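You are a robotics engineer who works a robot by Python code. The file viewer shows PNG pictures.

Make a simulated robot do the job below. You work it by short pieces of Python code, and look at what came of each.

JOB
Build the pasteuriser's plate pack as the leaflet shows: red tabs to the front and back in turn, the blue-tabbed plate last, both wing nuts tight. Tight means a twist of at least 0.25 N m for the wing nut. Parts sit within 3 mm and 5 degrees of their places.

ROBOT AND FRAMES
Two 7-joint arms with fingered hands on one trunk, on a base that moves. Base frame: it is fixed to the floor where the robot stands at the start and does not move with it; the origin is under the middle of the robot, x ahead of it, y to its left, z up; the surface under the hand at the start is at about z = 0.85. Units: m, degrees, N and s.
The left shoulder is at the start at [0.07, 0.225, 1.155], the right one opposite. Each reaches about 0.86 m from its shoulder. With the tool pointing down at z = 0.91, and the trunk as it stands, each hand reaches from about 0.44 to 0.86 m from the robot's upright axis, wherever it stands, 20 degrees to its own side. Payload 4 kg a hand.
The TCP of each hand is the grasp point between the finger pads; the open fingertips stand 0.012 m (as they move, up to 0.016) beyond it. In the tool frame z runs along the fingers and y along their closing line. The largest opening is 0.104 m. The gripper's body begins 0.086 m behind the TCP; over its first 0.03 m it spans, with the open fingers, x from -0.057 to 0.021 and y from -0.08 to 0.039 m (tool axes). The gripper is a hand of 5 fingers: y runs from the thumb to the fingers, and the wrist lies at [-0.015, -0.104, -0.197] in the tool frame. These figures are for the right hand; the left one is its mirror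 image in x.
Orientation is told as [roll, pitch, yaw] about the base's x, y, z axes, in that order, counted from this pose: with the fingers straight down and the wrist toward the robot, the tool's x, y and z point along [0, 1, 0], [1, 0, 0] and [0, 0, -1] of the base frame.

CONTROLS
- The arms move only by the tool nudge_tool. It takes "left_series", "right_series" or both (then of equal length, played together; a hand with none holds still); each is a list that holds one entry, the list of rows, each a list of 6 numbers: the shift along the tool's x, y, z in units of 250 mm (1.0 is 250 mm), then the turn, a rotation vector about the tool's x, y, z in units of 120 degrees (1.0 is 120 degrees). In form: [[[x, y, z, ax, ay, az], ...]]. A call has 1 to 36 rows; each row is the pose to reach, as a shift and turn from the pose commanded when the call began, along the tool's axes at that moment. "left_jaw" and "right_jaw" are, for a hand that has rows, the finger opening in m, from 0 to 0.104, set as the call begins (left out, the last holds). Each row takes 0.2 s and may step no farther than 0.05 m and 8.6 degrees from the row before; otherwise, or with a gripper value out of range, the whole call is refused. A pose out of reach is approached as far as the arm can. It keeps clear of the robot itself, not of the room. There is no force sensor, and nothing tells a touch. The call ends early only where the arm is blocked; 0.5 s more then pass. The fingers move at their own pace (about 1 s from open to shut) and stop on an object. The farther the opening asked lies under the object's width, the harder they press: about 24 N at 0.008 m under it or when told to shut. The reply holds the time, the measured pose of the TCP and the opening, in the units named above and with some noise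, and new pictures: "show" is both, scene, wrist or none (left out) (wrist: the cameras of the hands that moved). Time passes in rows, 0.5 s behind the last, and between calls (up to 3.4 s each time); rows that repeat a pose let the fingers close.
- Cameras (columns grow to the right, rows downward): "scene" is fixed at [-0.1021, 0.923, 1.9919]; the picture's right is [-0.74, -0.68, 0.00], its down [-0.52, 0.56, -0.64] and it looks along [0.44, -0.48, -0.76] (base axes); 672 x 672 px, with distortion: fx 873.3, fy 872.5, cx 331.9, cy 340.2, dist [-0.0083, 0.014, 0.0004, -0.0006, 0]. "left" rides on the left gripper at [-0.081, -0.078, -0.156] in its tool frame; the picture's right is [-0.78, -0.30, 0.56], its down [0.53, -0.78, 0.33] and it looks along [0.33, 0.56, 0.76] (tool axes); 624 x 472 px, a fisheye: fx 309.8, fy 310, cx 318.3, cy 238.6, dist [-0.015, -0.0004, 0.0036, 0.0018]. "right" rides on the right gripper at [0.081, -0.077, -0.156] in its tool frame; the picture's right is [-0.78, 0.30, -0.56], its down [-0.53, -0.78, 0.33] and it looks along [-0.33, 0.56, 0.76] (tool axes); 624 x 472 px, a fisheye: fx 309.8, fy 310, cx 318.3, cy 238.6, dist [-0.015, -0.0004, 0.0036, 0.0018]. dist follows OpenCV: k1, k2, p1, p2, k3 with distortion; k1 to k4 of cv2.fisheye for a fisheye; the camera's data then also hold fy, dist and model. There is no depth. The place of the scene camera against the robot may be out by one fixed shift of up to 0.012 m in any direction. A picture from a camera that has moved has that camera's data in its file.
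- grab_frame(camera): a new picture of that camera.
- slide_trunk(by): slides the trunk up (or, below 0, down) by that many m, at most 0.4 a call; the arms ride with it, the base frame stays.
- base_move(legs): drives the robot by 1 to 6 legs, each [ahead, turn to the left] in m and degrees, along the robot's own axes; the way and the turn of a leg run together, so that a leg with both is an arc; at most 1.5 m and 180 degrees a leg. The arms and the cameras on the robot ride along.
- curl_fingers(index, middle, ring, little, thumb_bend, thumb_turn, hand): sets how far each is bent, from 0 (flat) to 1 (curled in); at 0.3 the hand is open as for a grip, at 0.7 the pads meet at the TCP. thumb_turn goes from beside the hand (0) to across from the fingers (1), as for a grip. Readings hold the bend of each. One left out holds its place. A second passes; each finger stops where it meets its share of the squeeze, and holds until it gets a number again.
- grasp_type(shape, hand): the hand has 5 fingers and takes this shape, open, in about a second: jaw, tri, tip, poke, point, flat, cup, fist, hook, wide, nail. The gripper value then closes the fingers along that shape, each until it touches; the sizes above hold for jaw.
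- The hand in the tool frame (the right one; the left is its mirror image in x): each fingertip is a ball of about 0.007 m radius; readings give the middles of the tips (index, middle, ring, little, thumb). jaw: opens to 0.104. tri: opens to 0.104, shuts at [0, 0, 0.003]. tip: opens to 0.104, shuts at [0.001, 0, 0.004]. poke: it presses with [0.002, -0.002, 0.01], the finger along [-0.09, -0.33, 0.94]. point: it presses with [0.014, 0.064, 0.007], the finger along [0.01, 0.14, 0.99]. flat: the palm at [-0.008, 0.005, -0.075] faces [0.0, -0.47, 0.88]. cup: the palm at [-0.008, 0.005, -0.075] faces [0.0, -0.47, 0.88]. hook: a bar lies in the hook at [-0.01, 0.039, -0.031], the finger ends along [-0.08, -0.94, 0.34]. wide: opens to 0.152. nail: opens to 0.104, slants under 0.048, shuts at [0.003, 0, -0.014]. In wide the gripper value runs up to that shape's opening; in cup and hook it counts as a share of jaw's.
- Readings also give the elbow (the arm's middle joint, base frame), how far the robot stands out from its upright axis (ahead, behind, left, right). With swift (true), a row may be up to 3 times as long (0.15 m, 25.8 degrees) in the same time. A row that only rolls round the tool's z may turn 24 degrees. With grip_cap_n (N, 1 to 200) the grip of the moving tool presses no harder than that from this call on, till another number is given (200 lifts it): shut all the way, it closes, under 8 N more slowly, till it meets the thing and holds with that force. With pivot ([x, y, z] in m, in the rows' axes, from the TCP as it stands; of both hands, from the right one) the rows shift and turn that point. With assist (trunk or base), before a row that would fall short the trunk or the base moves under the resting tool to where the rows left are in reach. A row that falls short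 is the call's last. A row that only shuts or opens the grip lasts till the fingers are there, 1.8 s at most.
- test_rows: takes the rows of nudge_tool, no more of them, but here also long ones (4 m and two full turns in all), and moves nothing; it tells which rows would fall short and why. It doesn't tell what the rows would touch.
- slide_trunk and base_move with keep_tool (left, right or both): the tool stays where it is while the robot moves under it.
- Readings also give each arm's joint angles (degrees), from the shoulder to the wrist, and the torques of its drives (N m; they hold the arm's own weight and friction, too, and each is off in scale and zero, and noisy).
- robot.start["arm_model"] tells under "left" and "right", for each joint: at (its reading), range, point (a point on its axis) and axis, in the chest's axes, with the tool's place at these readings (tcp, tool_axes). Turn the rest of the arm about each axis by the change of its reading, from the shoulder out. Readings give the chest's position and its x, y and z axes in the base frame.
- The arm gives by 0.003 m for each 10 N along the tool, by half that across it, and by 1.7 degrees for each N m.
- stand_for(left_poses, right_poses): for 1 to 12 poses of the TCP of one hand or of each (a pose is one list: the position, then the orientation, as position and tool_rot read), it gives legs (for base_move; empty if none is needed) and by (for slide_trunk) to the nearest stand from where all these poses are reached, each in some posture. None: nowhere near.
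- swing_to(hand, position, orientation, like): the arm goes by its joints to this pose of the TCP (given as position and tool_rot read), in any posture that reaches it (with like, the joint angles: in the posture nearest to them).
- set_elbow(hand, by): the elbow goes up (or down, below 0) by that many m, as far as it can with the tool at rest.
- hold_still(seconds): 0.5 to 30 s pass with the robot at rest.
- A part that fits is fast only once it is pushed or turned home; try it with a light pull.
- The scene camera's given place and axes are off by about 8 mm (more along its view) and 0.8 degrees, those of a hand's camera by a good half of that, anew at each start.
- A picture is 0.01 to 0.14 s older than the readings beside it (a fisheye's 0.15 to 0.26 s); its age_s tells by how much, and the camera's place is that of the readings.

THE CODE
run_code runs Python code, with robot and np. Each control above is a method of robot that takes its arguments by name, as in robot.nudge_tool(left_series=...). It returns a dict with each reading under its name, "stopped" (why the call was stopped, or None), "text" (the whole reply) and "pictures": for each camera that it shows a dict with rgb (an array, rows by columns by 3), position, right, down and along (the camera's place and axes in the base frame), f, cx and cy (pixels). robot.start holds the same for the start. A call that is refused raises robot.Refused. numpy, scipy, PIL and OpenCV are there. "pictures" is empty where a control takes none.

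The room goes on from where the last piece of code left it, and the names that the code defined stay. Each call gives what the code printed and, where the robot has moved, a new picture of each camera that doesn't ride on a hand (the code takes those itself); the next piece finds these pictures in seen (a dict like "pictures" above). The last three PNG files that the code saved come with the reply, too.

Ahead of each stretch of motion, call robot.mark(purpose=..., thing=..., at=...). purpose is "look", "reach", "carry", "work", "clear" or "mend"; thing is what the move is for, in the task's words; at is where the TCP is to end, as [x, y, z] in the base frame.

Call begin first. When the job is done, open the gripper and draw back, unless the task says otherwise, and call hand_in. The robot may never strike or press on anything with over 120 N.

Request:
begin()

```text
The code runs in /workdir/runs/start0.
time: 0.0
left_position: [0.4038, 0.3959, 1.1182]
left_tool_rot: [0.0, 0.0, -0.1]
left_finger_gap: 0.1037
left_shape: jaw
left_bend: [0.3, 0.3, 0.3, 0.3, 0.3, 0.97]
left_fingertips: [[-0.0058, 0.0577, 0.0043], [0.0115, 0.0582, 0.0041], [0.028, 0.06, -0.0007], [0.0428, 0.057, -0.0195], [0.0002, -0.0583, 0.0031]]
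left_joint angles: [23.7, 79.9, 17.7, 124.2, 84.1, -98.9, 31.0]
left_joint torques: [3.31, 15.28, 7.8, -0.22, -0.17, 0.6, -0.12]
left_elbow: [0.1087, 0.5481, 1.1142]
right_position: [0.4944, -0.0266, 1.1691]
right_tool_rot: [0.0, 0.0, 0.0]
right_finger_gap: 0.1035
right_shape: jaw
right_bend: [0.3, 0.3, 0.3, 0.3, 0.3, 0.97]
right_fingertips: [[0.0059, 0.0579, 0.0034], [-0.0109, 0.059, 0.0038], [-0.0274, 0.0585, -0.0002], [-0.043, 0.0566, -0.0188], [0.0, -0.0592, 0.0018]]
right_joint angles: [97.6, 17.7, -59.0, 104.0, 65.5, -115.2, 73.1]
right_joint torques: [13.88, 1.36, 8.22, -0.81, -0.86, 0.24, -0.02]
right_elbow: [0.386, -0.309, 1.2101]
trunk travel left (down, up): [-0.65, 0.29]
robot x, y, heading: [0.0006, -0.0007, -0.1]
stands out: [0.571, 0.27, 0.624, 0.379]
chest position: [0.0009, 0.0004, 1.1548]
chest axes: [[1.0, 0.0, -0.0002], [0.0, 1.0, -0.0002], [0.0002, 0.0002, 1.0]]
at 0 s; pictures: scene
```

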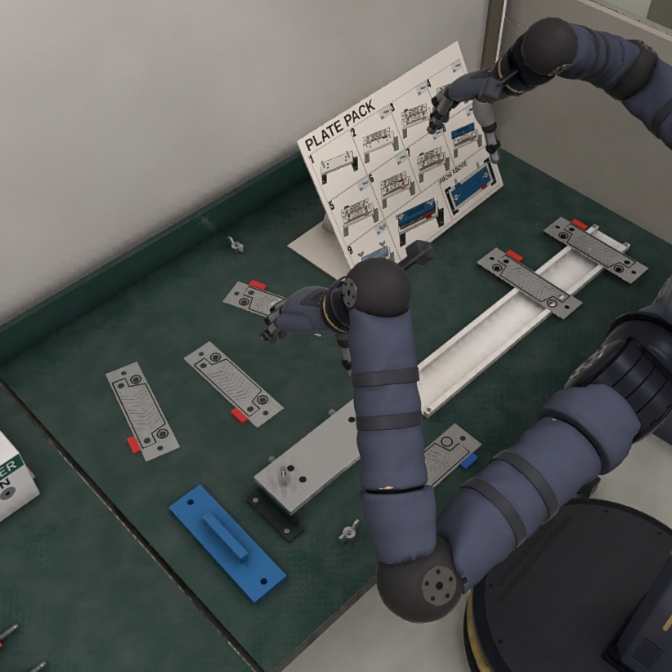

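```python
from PIL import Image
import cv2, json
print(robot.start.keys())
print(robot.start['arm_model'])
P={}
for c in ['scene','left','right']:
    r=robot.grab_frame(camera=c)
    p=r['pictures'][c]
    P[c]=p
    print({k:v for k,v in p.items() if k!='rgb'})
    im=Image.fromarray(p['rgb']); im=im.resize((im.width*2,im.height*2),Image.LANCZOS); im.save(f'{c}0.png')
```

```text
dict_keys(['stopped', 'text', 'time', 'left_position', 'left_tool_rot', 'left_finger_gap', 'left_shape', 'left_bend', 'left_fingertips', 'left_joint angles', 'left_joint torques', 'left_elbow', 'right_position', 'right_tool_rot', 'right_finger_gap', 'right_shape', 'right_bend', 'right_fingertips', 'right_joint angles', 'right_joint torques', 'right_elbow', 'trunk travel left (down, up)', 'robot x, y, heading', 'stands out', 'chest position', 'chest axes', 'pictures', 'arm_model'])
{'left': {'at': [23.7, 79.88, 17.67, 124.17, 84.12, -98.94, 31.01], 'range': [[-66.0, 170.0], [-23.0, 147.0], [-147.0, 147.0], [2.0, 144.0], [-164.0, 164.0], [-115.0, 115.0], [-172.0, 172.0]], 'point': [[0.0698, 0.1548, 0.0001], [0.0698, 0.2248, 0.0001], [0.0768, 0.3223, -0.0158], [0.1082, 0.5507, -0.0398], [0.1756, 0.5171, 0.0278], [0.2984, 0.4099, 0.1613], [0.3315, 0.4099, 0.1174]], 'axis': [[0.0, -1.0, -0.0002], [0.9156, -0.0001, 0.4021], [-0.0707, -0.9845, 0.1608], [0.6551, -0.1674, -0.7368], [-0.5826, 0.5089, -0.6337], [-0.4113, -0.8571, -0.3101], [-0.6019, -0.0001, 0.7986]], 'slides': [False, False, False, False, False, False, False], 'tcp': [0.4029, 0.3949, -0.0359], 'tool_axes': [[-0.0001, 1.0, 0.0001], [1.0, 0.0001, 0.0001], [0.0001, 0.0001, -1.0]]}, 'right': {'at': [97.61, 17.68, -58.99, 104.03, 65.48, -115.17, 73.06], 'range': [[-66.0, 170.0], [-23.0, 147.0], [-147.0, 147.0], [2.0, 144.0], [-164.0, 164.0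], [-115.0, 115.0], [-172.0, 172.0]], 'point': [[0.0698, -0.1552, 0.0001], [0.0698, -0.2252, 0.0], [0.1633, -0.2553, 0.0125], [0.3852, -0.3091, 0.0526], [0.4, -0.2251, 0.1071], [0.3906, -0.0426, 0.2122], [0.4237, -0.0427, 0.1683]], 'axis': [[0.0, -1.0, -0.0002], [0.1325, 0.0002, -0.9912], [0.9444, -0.3037, 0.1262], [-0.2687, -0.491, 0.8287], [-0.0448, 0.8658, 0.4984], [0.7639, -0.2918, 0.5756], [0.6017, -0.0002, -0.7987]], 'slides': [False, False, False, False, False, False, False], 'tcp': [0.495, -0.0277, 0.015], 'tool_axes': [[0.0005, 1.0, 0.0001], [1.0, -0.0005, -0.0001], [-0.0001, 0.0001, -1.0]]}}
{'position': array([-0.1021,  0.923 ,  1.9919]), 'right': array([-0.7378, -0.675 ,  0.    ]), 'down': array([-0.5161,  0.5641, -0.6445]), 'along': array([ 0.4351, -0.4755, -0.7646]), 'f': 873.3, 'cx': 331.9, 'cy': 340.2, 'fy': 872.5, 'dist': array([-0.0083,  0.014 ,  0.0004, -0.0006,  0.    ]), 'model': 'radial', 'age_s': 0.024}
{'position': array([0.3259, 0.3142, 1.2732]), 'right': array([-0.2957, -0.7765, -0.5565]), 'down': array([-0.7769,  0.5344, -0.3328]), 'along': array([ 0.5558,  0.3339, -0.7613]), 'f': 309.8, 'cx': 318.3, 'cy': 238.6, 'fy': 310.0, 'dist': array([-0.015 , -0.0004,  0.0036,  0.0018]), 'model': 'fisheye', 'age_s': 0.239}
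{'position': array([0.4184, 0.054 , 1.324 ]), 'right': array([ 0.2966, -0.7765,  0.5558]), 'down': array([-0.7775, -0.5344, -0.3316]), 'along': array([ 0.5546, -0.3337, -0.7623]), 'f': 309.8, 'cx': 318.3, 'cy': 238.6, 'fy': 310.0, 'dist': array([-0.015 , -0.0004,  0.0036,  0.0018]), 'model': 'fisheye', 'age_s': 0.193}
at 0 s; pictures: scene0.png, left0.png, right0.png
```

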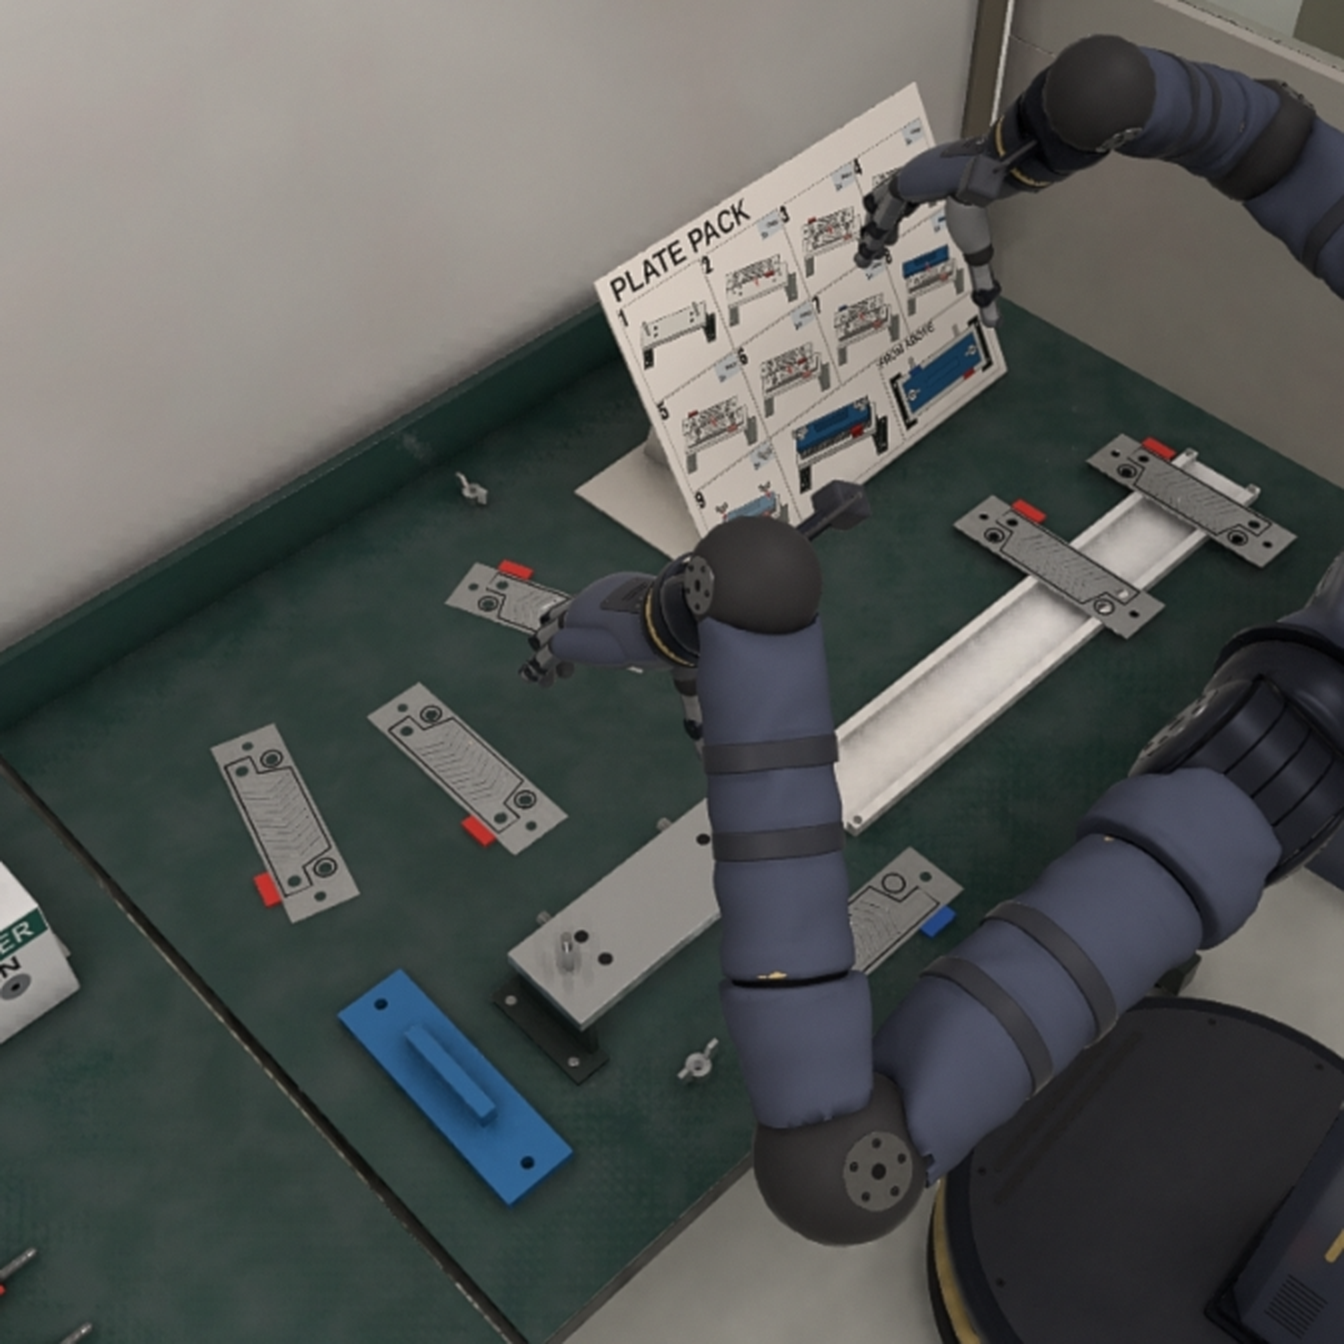

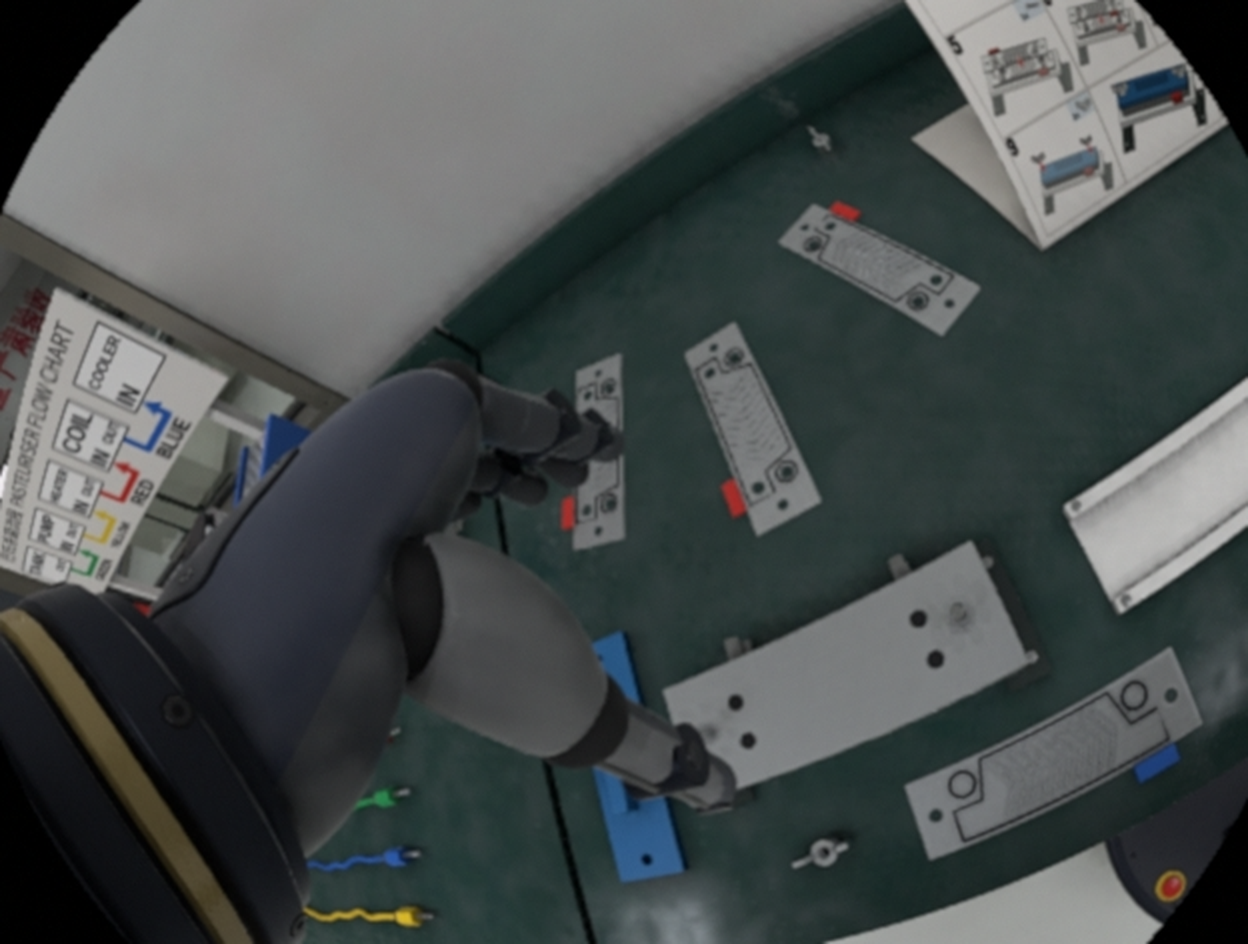

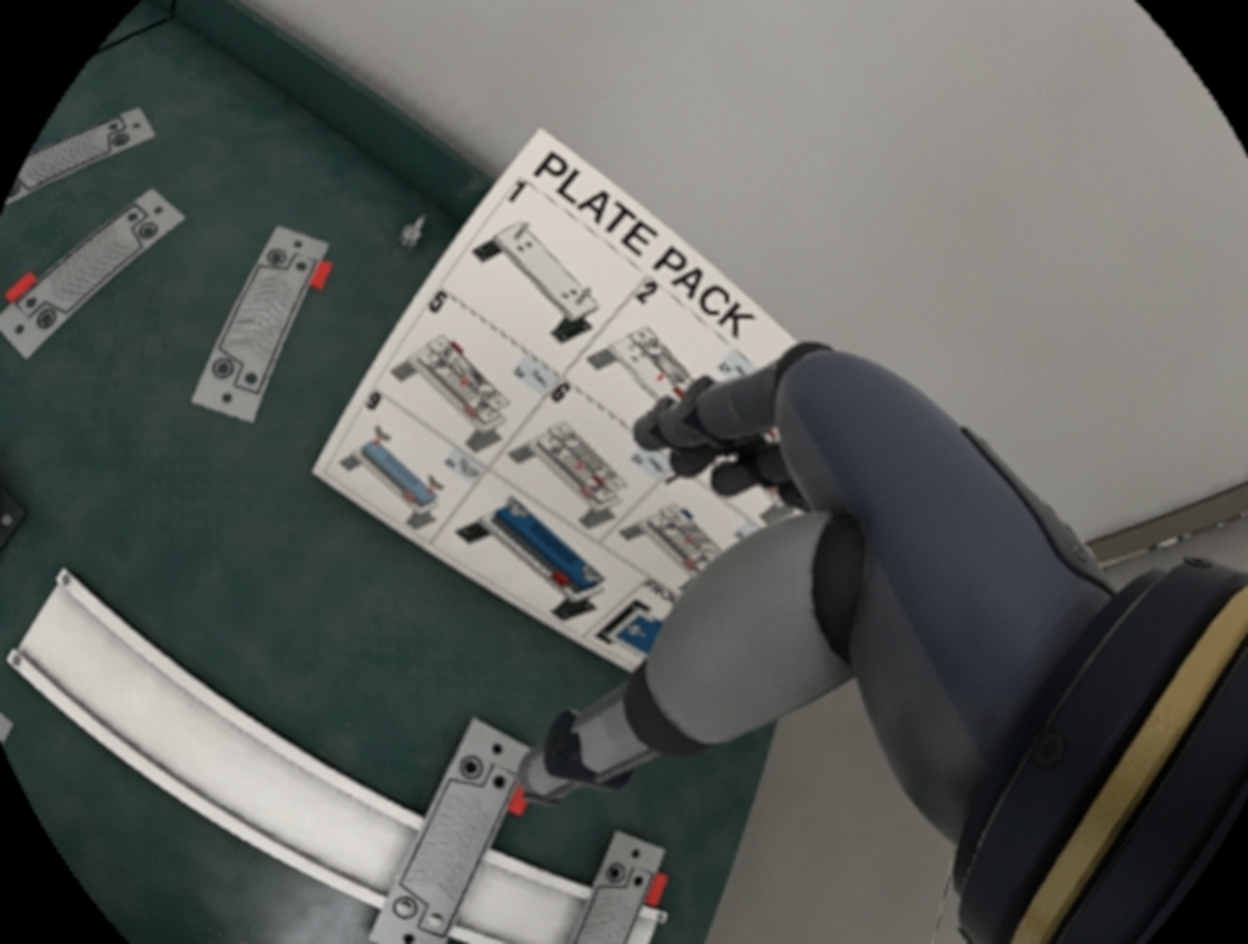

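```python
lib = r'''
import numpy as np, cv2
from PIL import Image
from scipy.spatial.transform import Rotation as Rot
from scipy.optimize import least_squares
def camR(p): 
    R=np.array([p['right'],p['down'],p['along']],float)
    U,_,Vt=np.linalg.svd(R); return U@Vt
def proj(p,X):
    X=np.atleast_2d(np.asarray(X,float)); c=(X-np.asarray(p['position']))@camR(p).T
    d=p['dist']
    if p['model']=='fisheye':
        r=np.hypot(c[:,0],c[:,1]); th=np.arctan2(r,c[:,2])
        td=th*(1+d[0]*th**2+d[1]*th**4+d[2]*th**6+d[3]*th**8)
        s=td/np.maximum(r,1e-12); x=c[:,0]*s; y=c[:,1]*s
    else:
        a=c[:,0]/c[:,2]; b=c[:,1]/c[:,2]; r2=a*a+b*b
        k=1+d[0]*r2+d[1]*r2**2+d[4]*r2**3
        x=a*k+2*d[2]*a*b+d[3]*(r2+2*a*a); y=b*k+d[2]*(r2+2*b*b)+2*d[3]*a*b
    return np.c_[p['f']*x+p['cx'],p['fy']*y+p['cy']]
def ray(p,uv):
    uv=np.atleast_2d(np.asarray(uv,float)); x=(uv[:,0]-p['cx'])/p['f']; y=(uv[:,1]-p['cy'])/p['fy']; d=p['dist']
    if p['model']=='fisheye':
        td=np.hypot(x,y); th=td.copy()
        for i in range(20): th=td/(1+d[0]*th**2+d[1]*th**4+d[2]*th**6+d[3]*th**8)
        s=np.sin(th)/np.maximum(td,1e-12); c=np.c_[x*s,y*s,np.cos(th)]
    else:
        a=x.copy(); b=y.copy()
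        for i in range(20):
            r2=a*a+b*b; k=1+d[0]*r2+d[1]*r2**2+d[4]*r2**3
            a=(x-2*d[2]*a*b-d[3]*(r2+2*a*a))/k; b=(y-d[2]*(r2+2*b*b)-2*d[3]*a*b)/k
        c=np.c_[a,b,np.ones_like(a)]; c/=np.linalg.norm(c,axis=1)[:,None]
    return c@camR(p)
def onz(p,uv,z):
    d=ray(p,uv); o=np.asarray(p['position']); t=(z-o[2])/d[:,2]; return o+d*t[:,None]
def tri(obs):
    A=np.zeros((3,3)); b=np.zeros(3)
    for p,uv in obs:
        d=ray(p,uv)[0]; M=np.eye(3)-np.outer(d,d); A+=M; b+=M@np.asarray(p['position'])
    X=np.linalg.solve(A,b)
    return X,[ (proj(p,X)[0]-np.asarray(uv)).round(1) for p,uv in obs]
def warp(p,O,U,V,w,h,img=None):
    jj,ii=np.meshgrid(np.arange(w),np.arange(h))
    X=np.asarray(O)+jj.reshape(-1,1)*np.asarray(U)+ii.reshape(-1,1)*np.asarray(V)
    uv=proj(p,X).astype(np.float32).reshape(h,w,2)
    return cv2.remap(p['rgb'] if img is None else img,uv[...,0],uv[...,1],cv2.INTER_CUBIC)
def ortho(p,x0,x1,y0,y1,z,res=0.001,grid=0.05):
    # up = +x, left = +y
    w=int(round((y1-y0)/res)); h=int(round((x1-x0)/res))
    im=warp(p,[x1,y1,z],[0,-res,0],[-res,0,0],w,h)
    im=np.clip(im,0,255).astype(np.uint8).copy()
    if grid:
        for x in np.arange(np.ceil(x0/grid-1e-6)*grid,x1,grid):
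            i=int(round((x1-x)/res)); cv2.line(im,(0,i),(8,i),(255,255,0),1); cv2.putText(im,f'{x:.2f}',(10,i+4),0,0.4,(255,255,0),1)
            for y in np.arange(np.ceil(y0/grid-1e-6)*grid,y1,grid):
                j=int(round((y1-y)/res)); cv2.drawMarker(im,(j,i),(255,255,0),0,5,1)
        for y in np.arange(np.ceil(y0/grid-1e-6)*grid,y1,grid):
            j=int(round((y1-y)/res)); cv2.putText(im,f'{y:.2f}',(j-14,12),0,0.4,(255,255,0),1)
    return im
def crop(p,u0,v0,u1,v1,s=6,name=None,ticks=True,gain=1.0):
    im=np.clip(p['rgb'][v0:v1,u0:u1].astype(np.float32)*gain,0,255)
    im=np.clip(cv2.resize(im,None,fx=s,fy=s,interpolation=cv2.INTER_CUBIC),0,255).astype(np.uint8).copy()
    if ticks:
        st=10 if s>=5 else 20
        for u in range((u0+st-1)//st*st,u1,st):
            j=int((u-u0+0.5)*s); cv2.line(im,(j,0),(j,6),(255,255,0),1); cv2.putText(im,str(u),(j-12,18),0,0.38,(255,255,0),1)
        for v in range((v0+st-1)//st*st,v1,st):
            i=int((v-v0+0.5)*s); cv2.line(im,(0,i),(6,i),(255,255,0),1); cv2.putText(im,str(v),(8,i+4),0,0.38,(255,255,0),1)
    if name: Image.fromarray(im).save(name)
    return im
def save(im,name): Image.fromarray(np.clip(im,0,255).astype(np.uint8)).save(name)
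R0=np.array([[0,1,0],[1,0,0],[0,0,-1.]]).T
def rpy2R(rpy): return Rot.from_euler('xyz',rpy,degrees=True).as_matrix()@R0
def R2rpy(R): return Rot.from_matrix(R@R0.T).as_euler('xyz',degrees=True)
'''
open('lib.py','w').write(lib); exec(lib)
def avg(c,n=8):
    ps=[robot.grab_frame(camera=c) for i in range(n)]
    global last
    last=ps[-1]
    ps=[r['pictures'][c] for r in ps]
    p=dict(ps[-1]); p['rgb']=np.mean([q['rgb'].astype(np.float32) for q in ps],0)
    for k in ['position','right','down','along']: p[k]=np.mean([q[k] for q in ps],0)
    return p
import time; t=time.time()
S0=avg('scene',12); L0=avg('left',12); R0c=avg('right',12)
print(time.time()-t, last.get('time'), last.keys())
crop(S0,290,30,515,280,s=6,name='a.png')
crop(R0c,150,55,420,345,s=5,name='b.png')
crop(L0,450,0,624,130,s=7,name='c.png')
```

```text
22.471610069274902 None dict_keys(['stopped', 'text', 'taken', 'pictures'])
at 0 s; pictures: a.png, b.png, c.png
```

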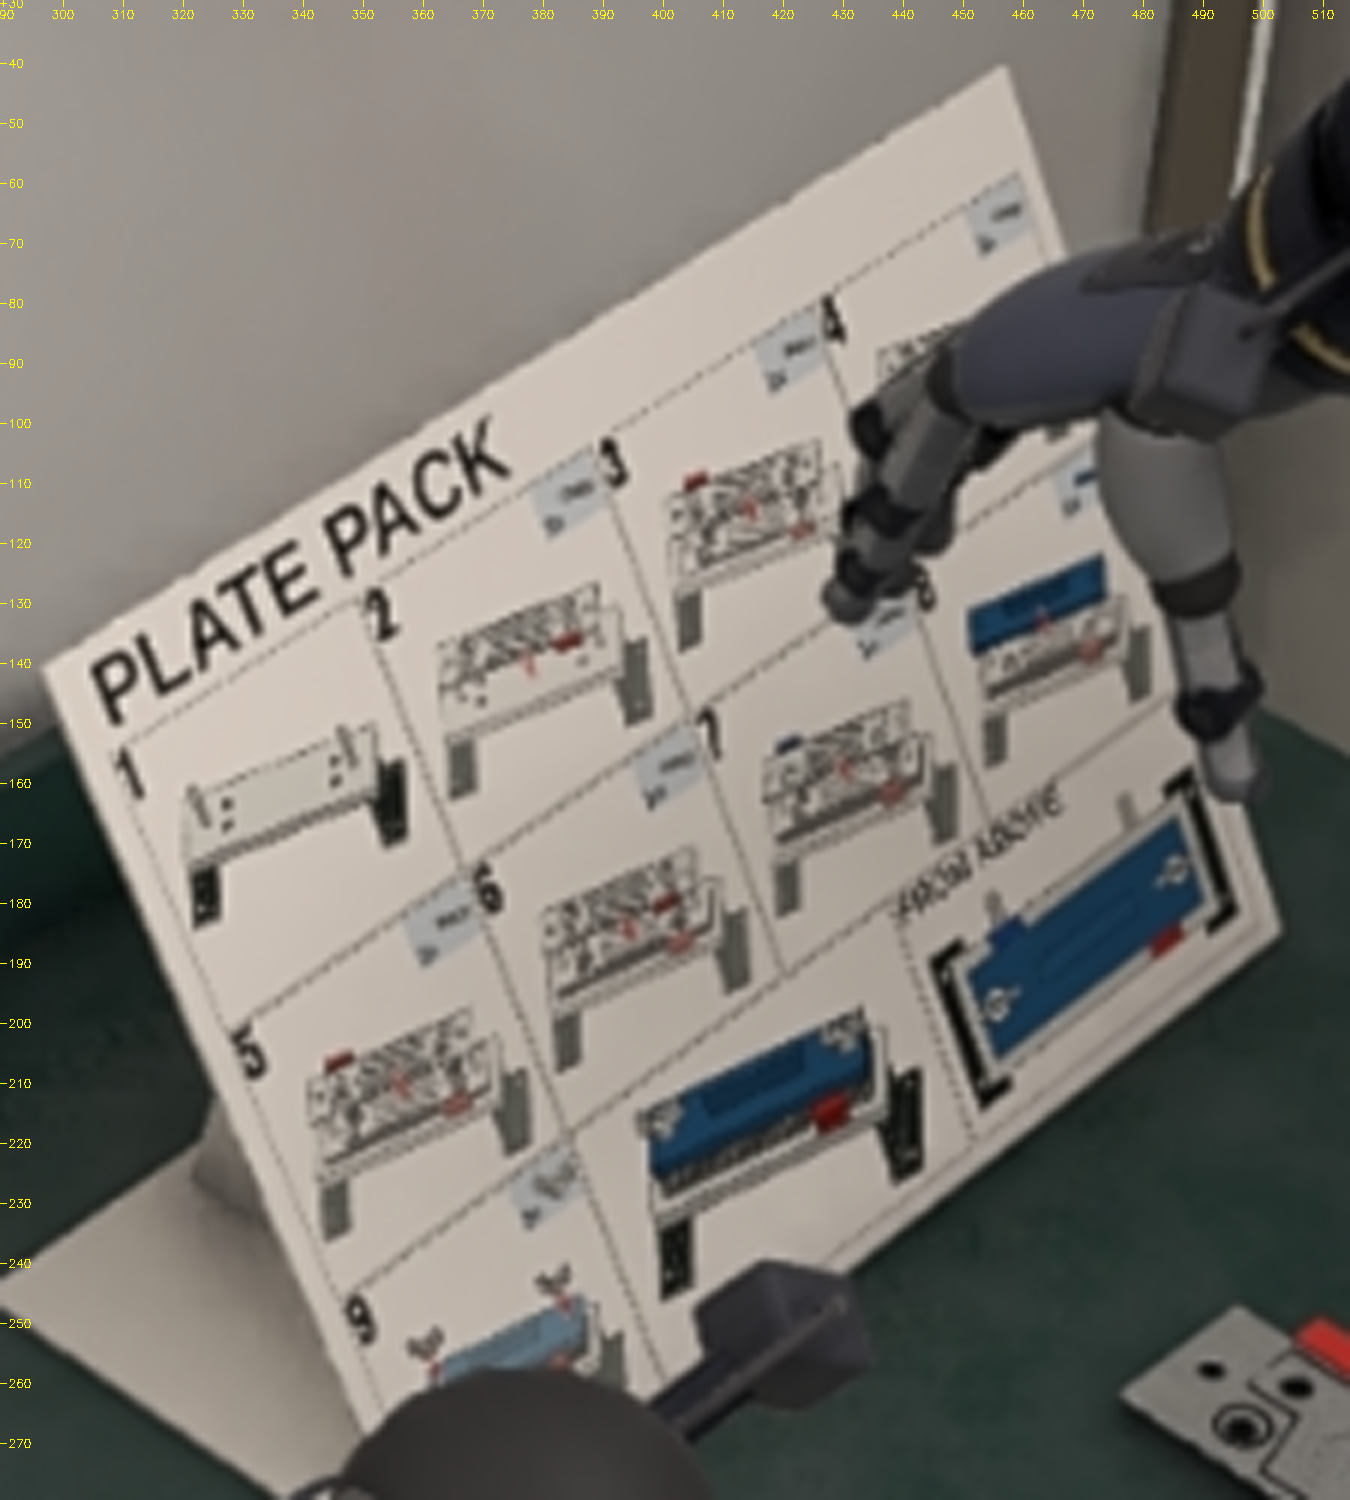

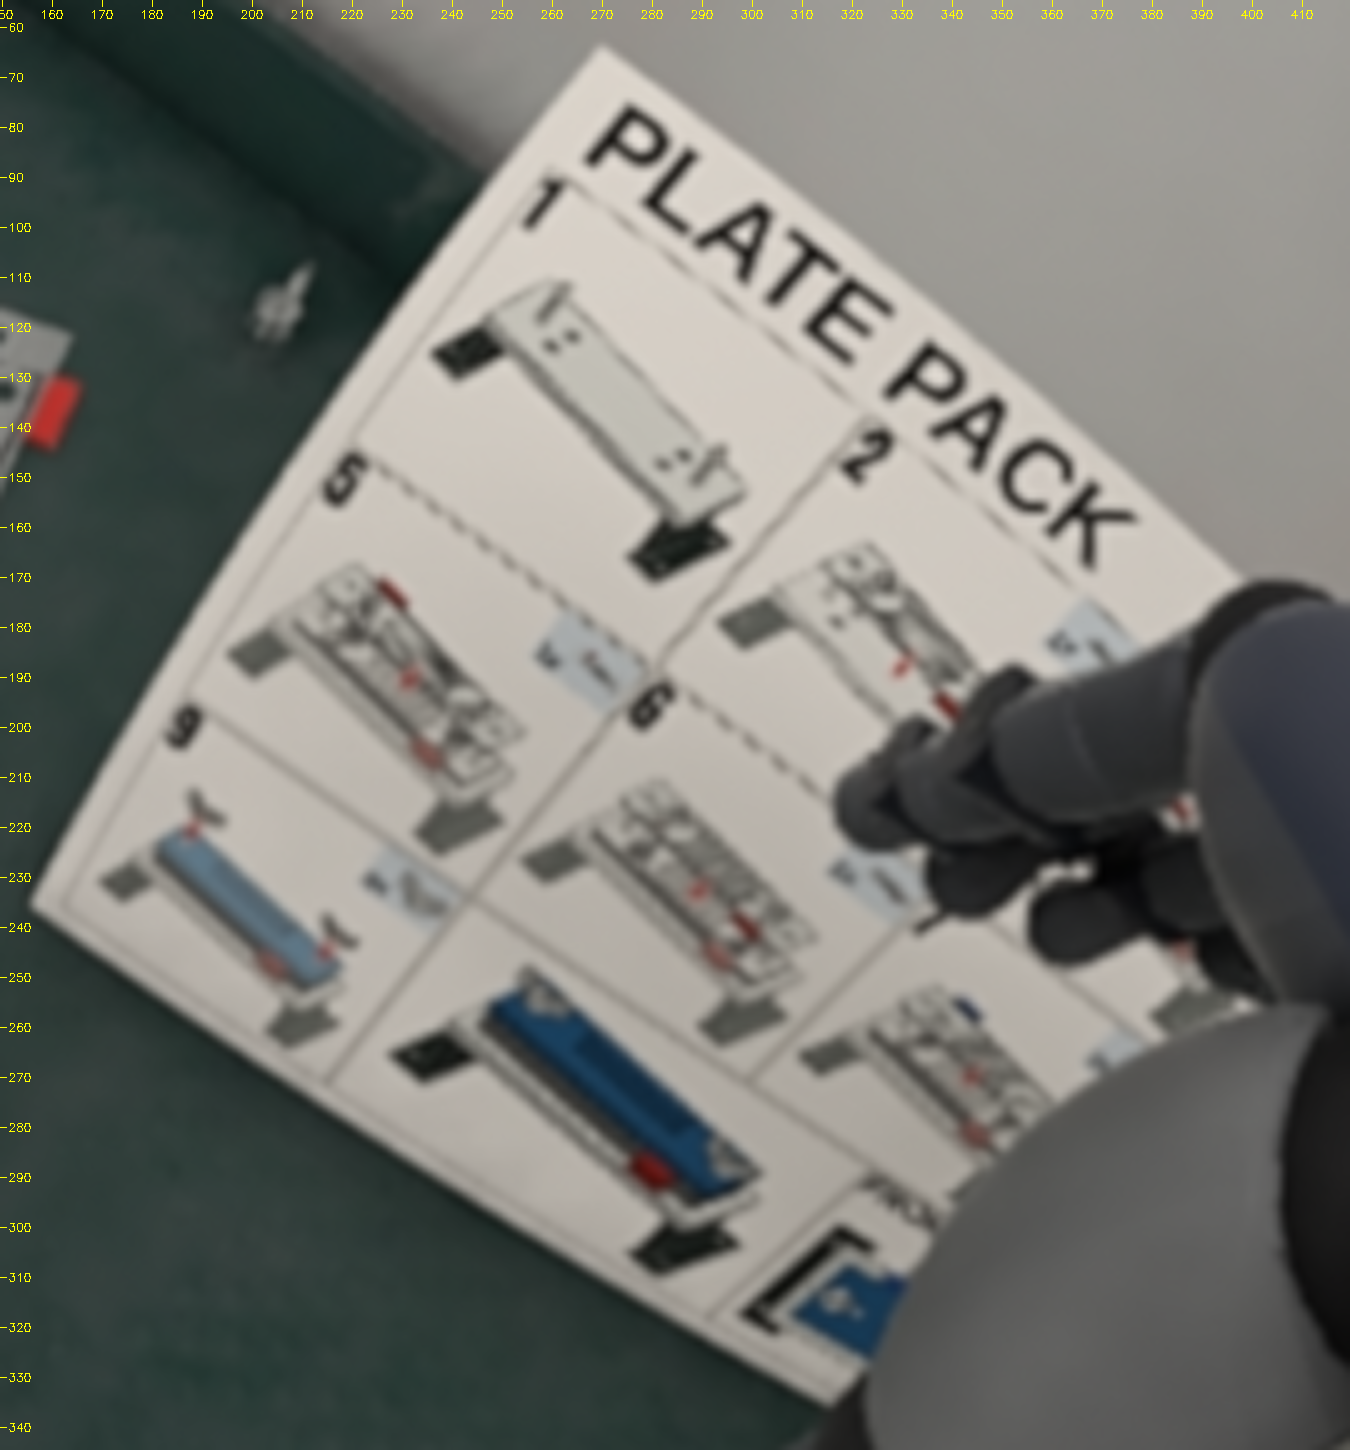

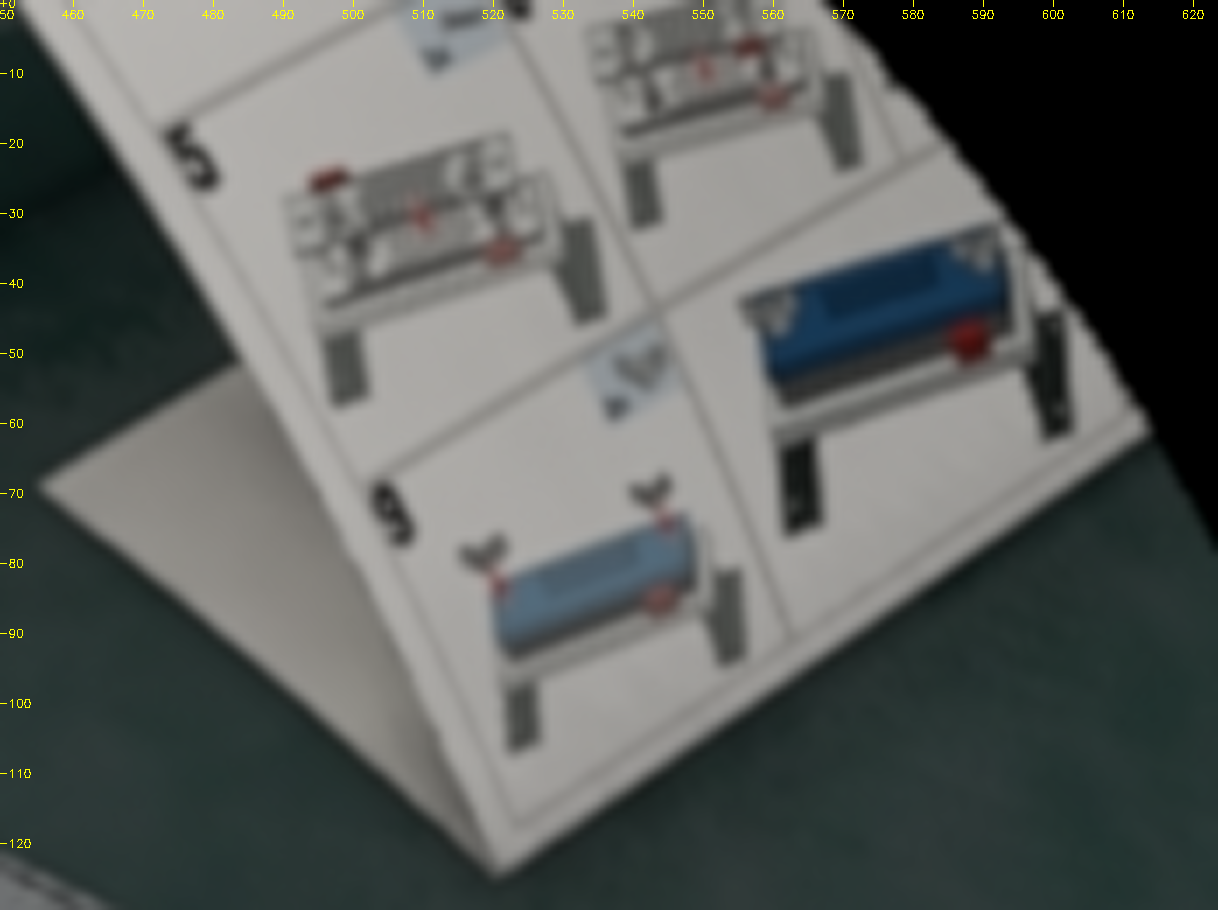

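```python
save(ortho(S0,0.2,0.9,-0.45,0.75,0.85,res=0.0008),'a.png')
save(ortho(L0,0.2,0.9,-0.2,0.75,0.85,res=0.0007),'b.png')
save(ortho(R0c,0.2,0.9,-0.45,0.55,0.85,res=0.0007),'c.png')
```

```text
at 0 s; pictures: a.png, b.png, c.png
```

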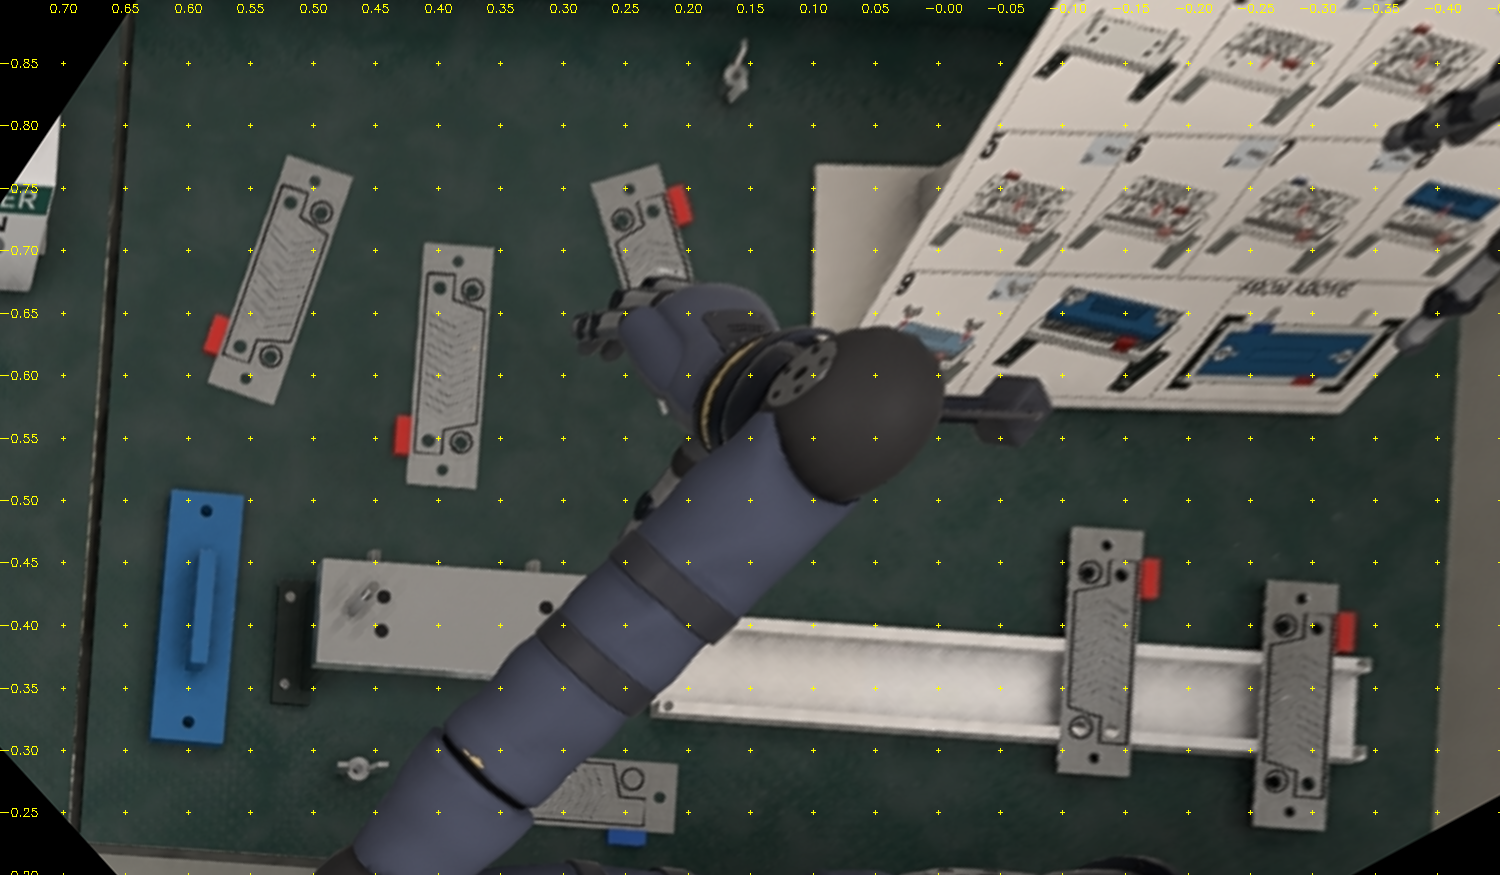

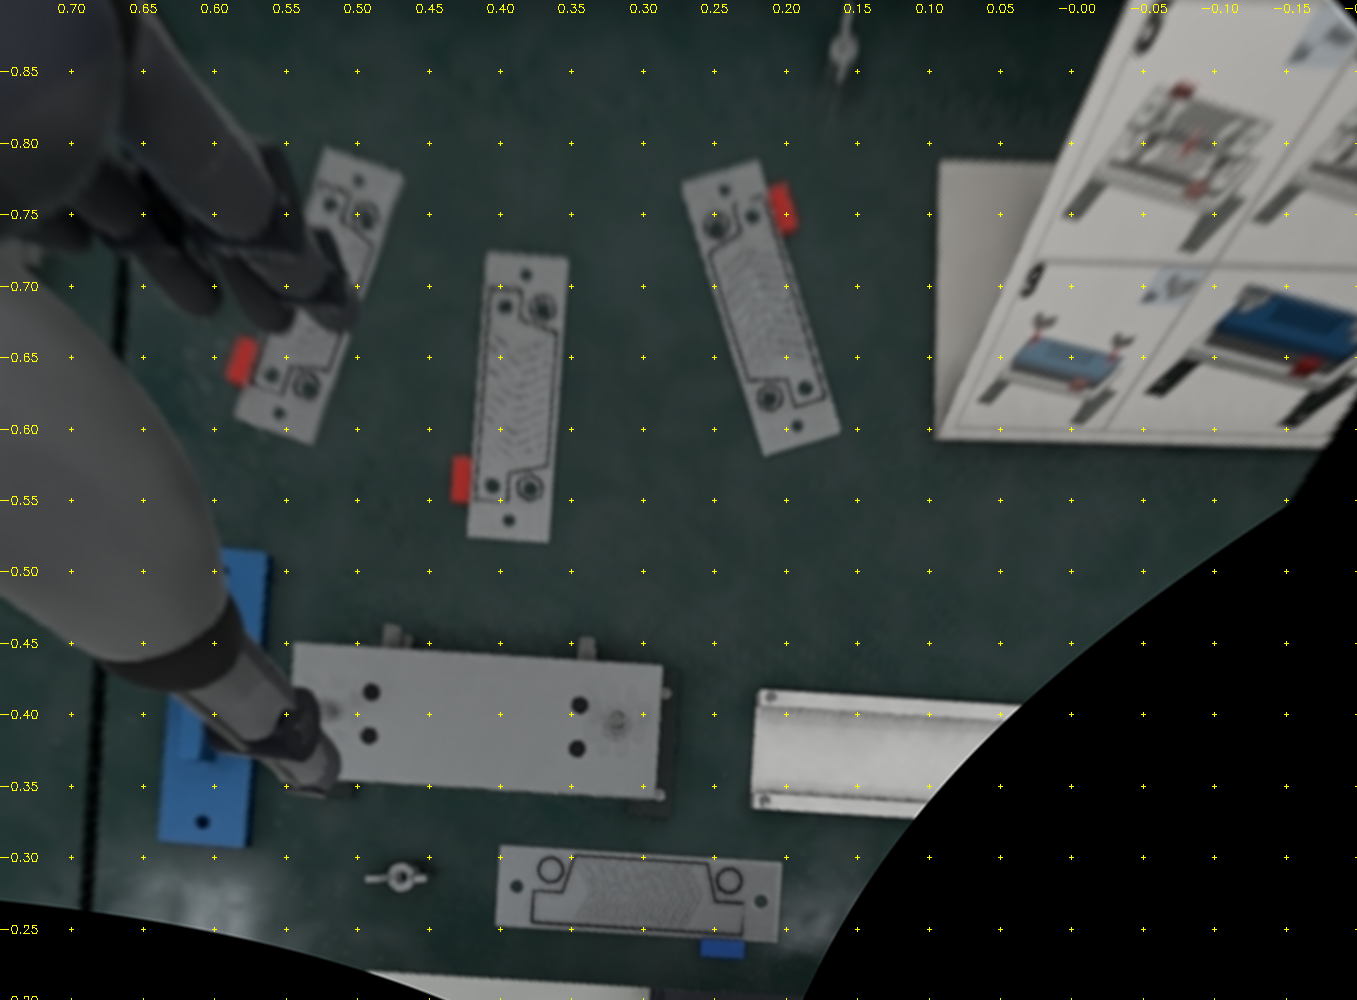

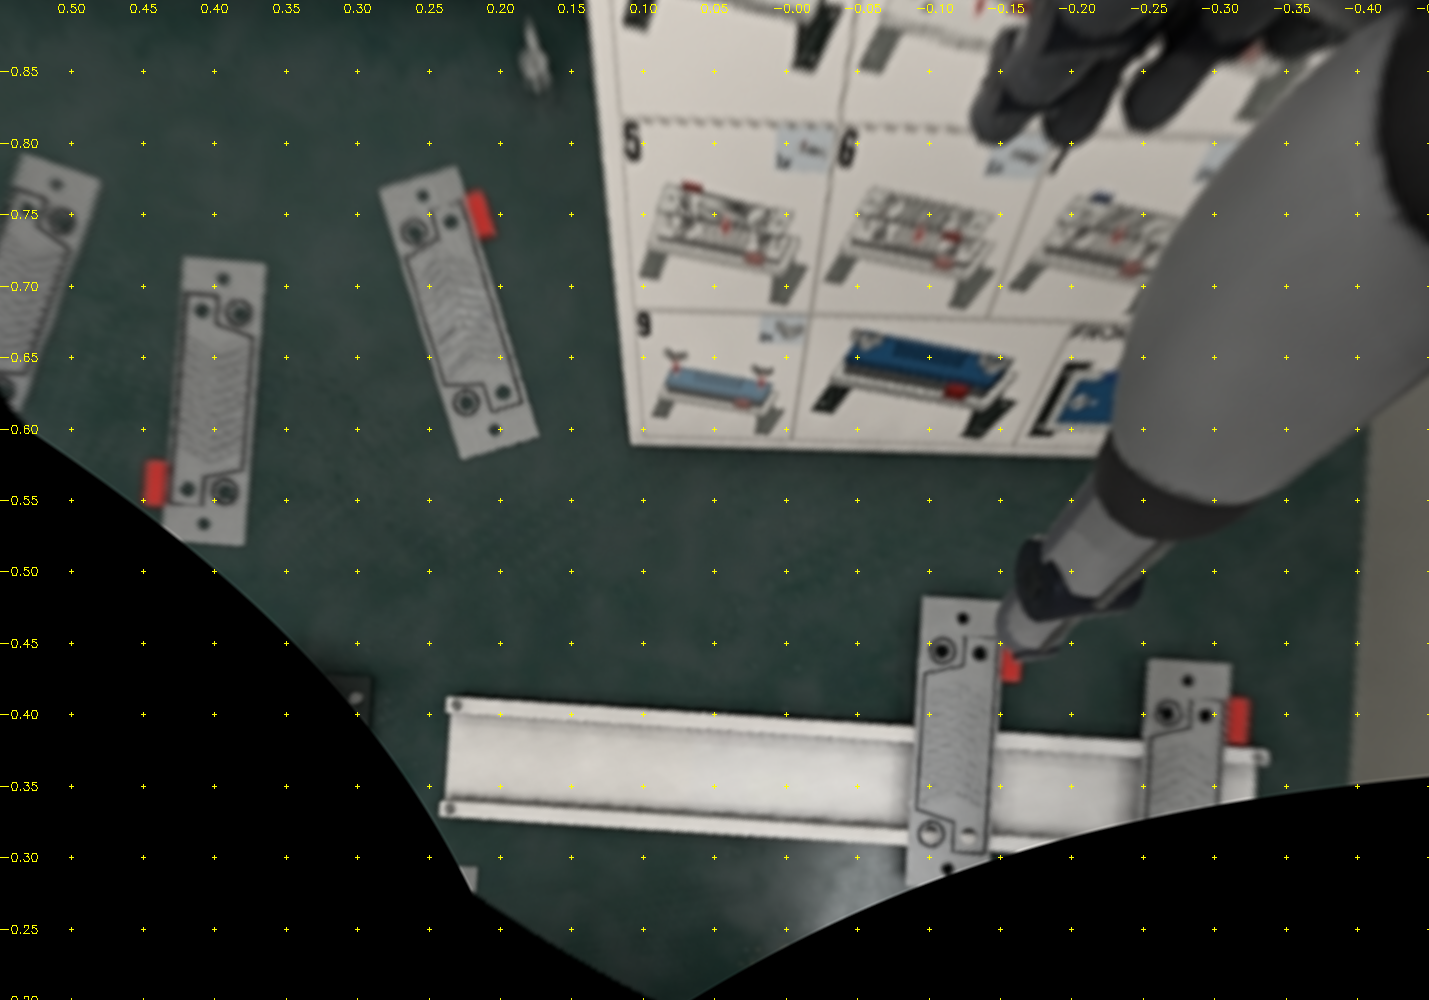

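```python
crop(S0,160,390,380,610,s=6,name='a.png',gain=1.3)
crop(L0,320,255,610,450,s=5,name='b.png',gain=1.6)
crop(S0,465,205,660,330,s=7,name='c.png',gain=1.2)
```

```text
at 0 s; pictures: a.png, b.png, c.png
```

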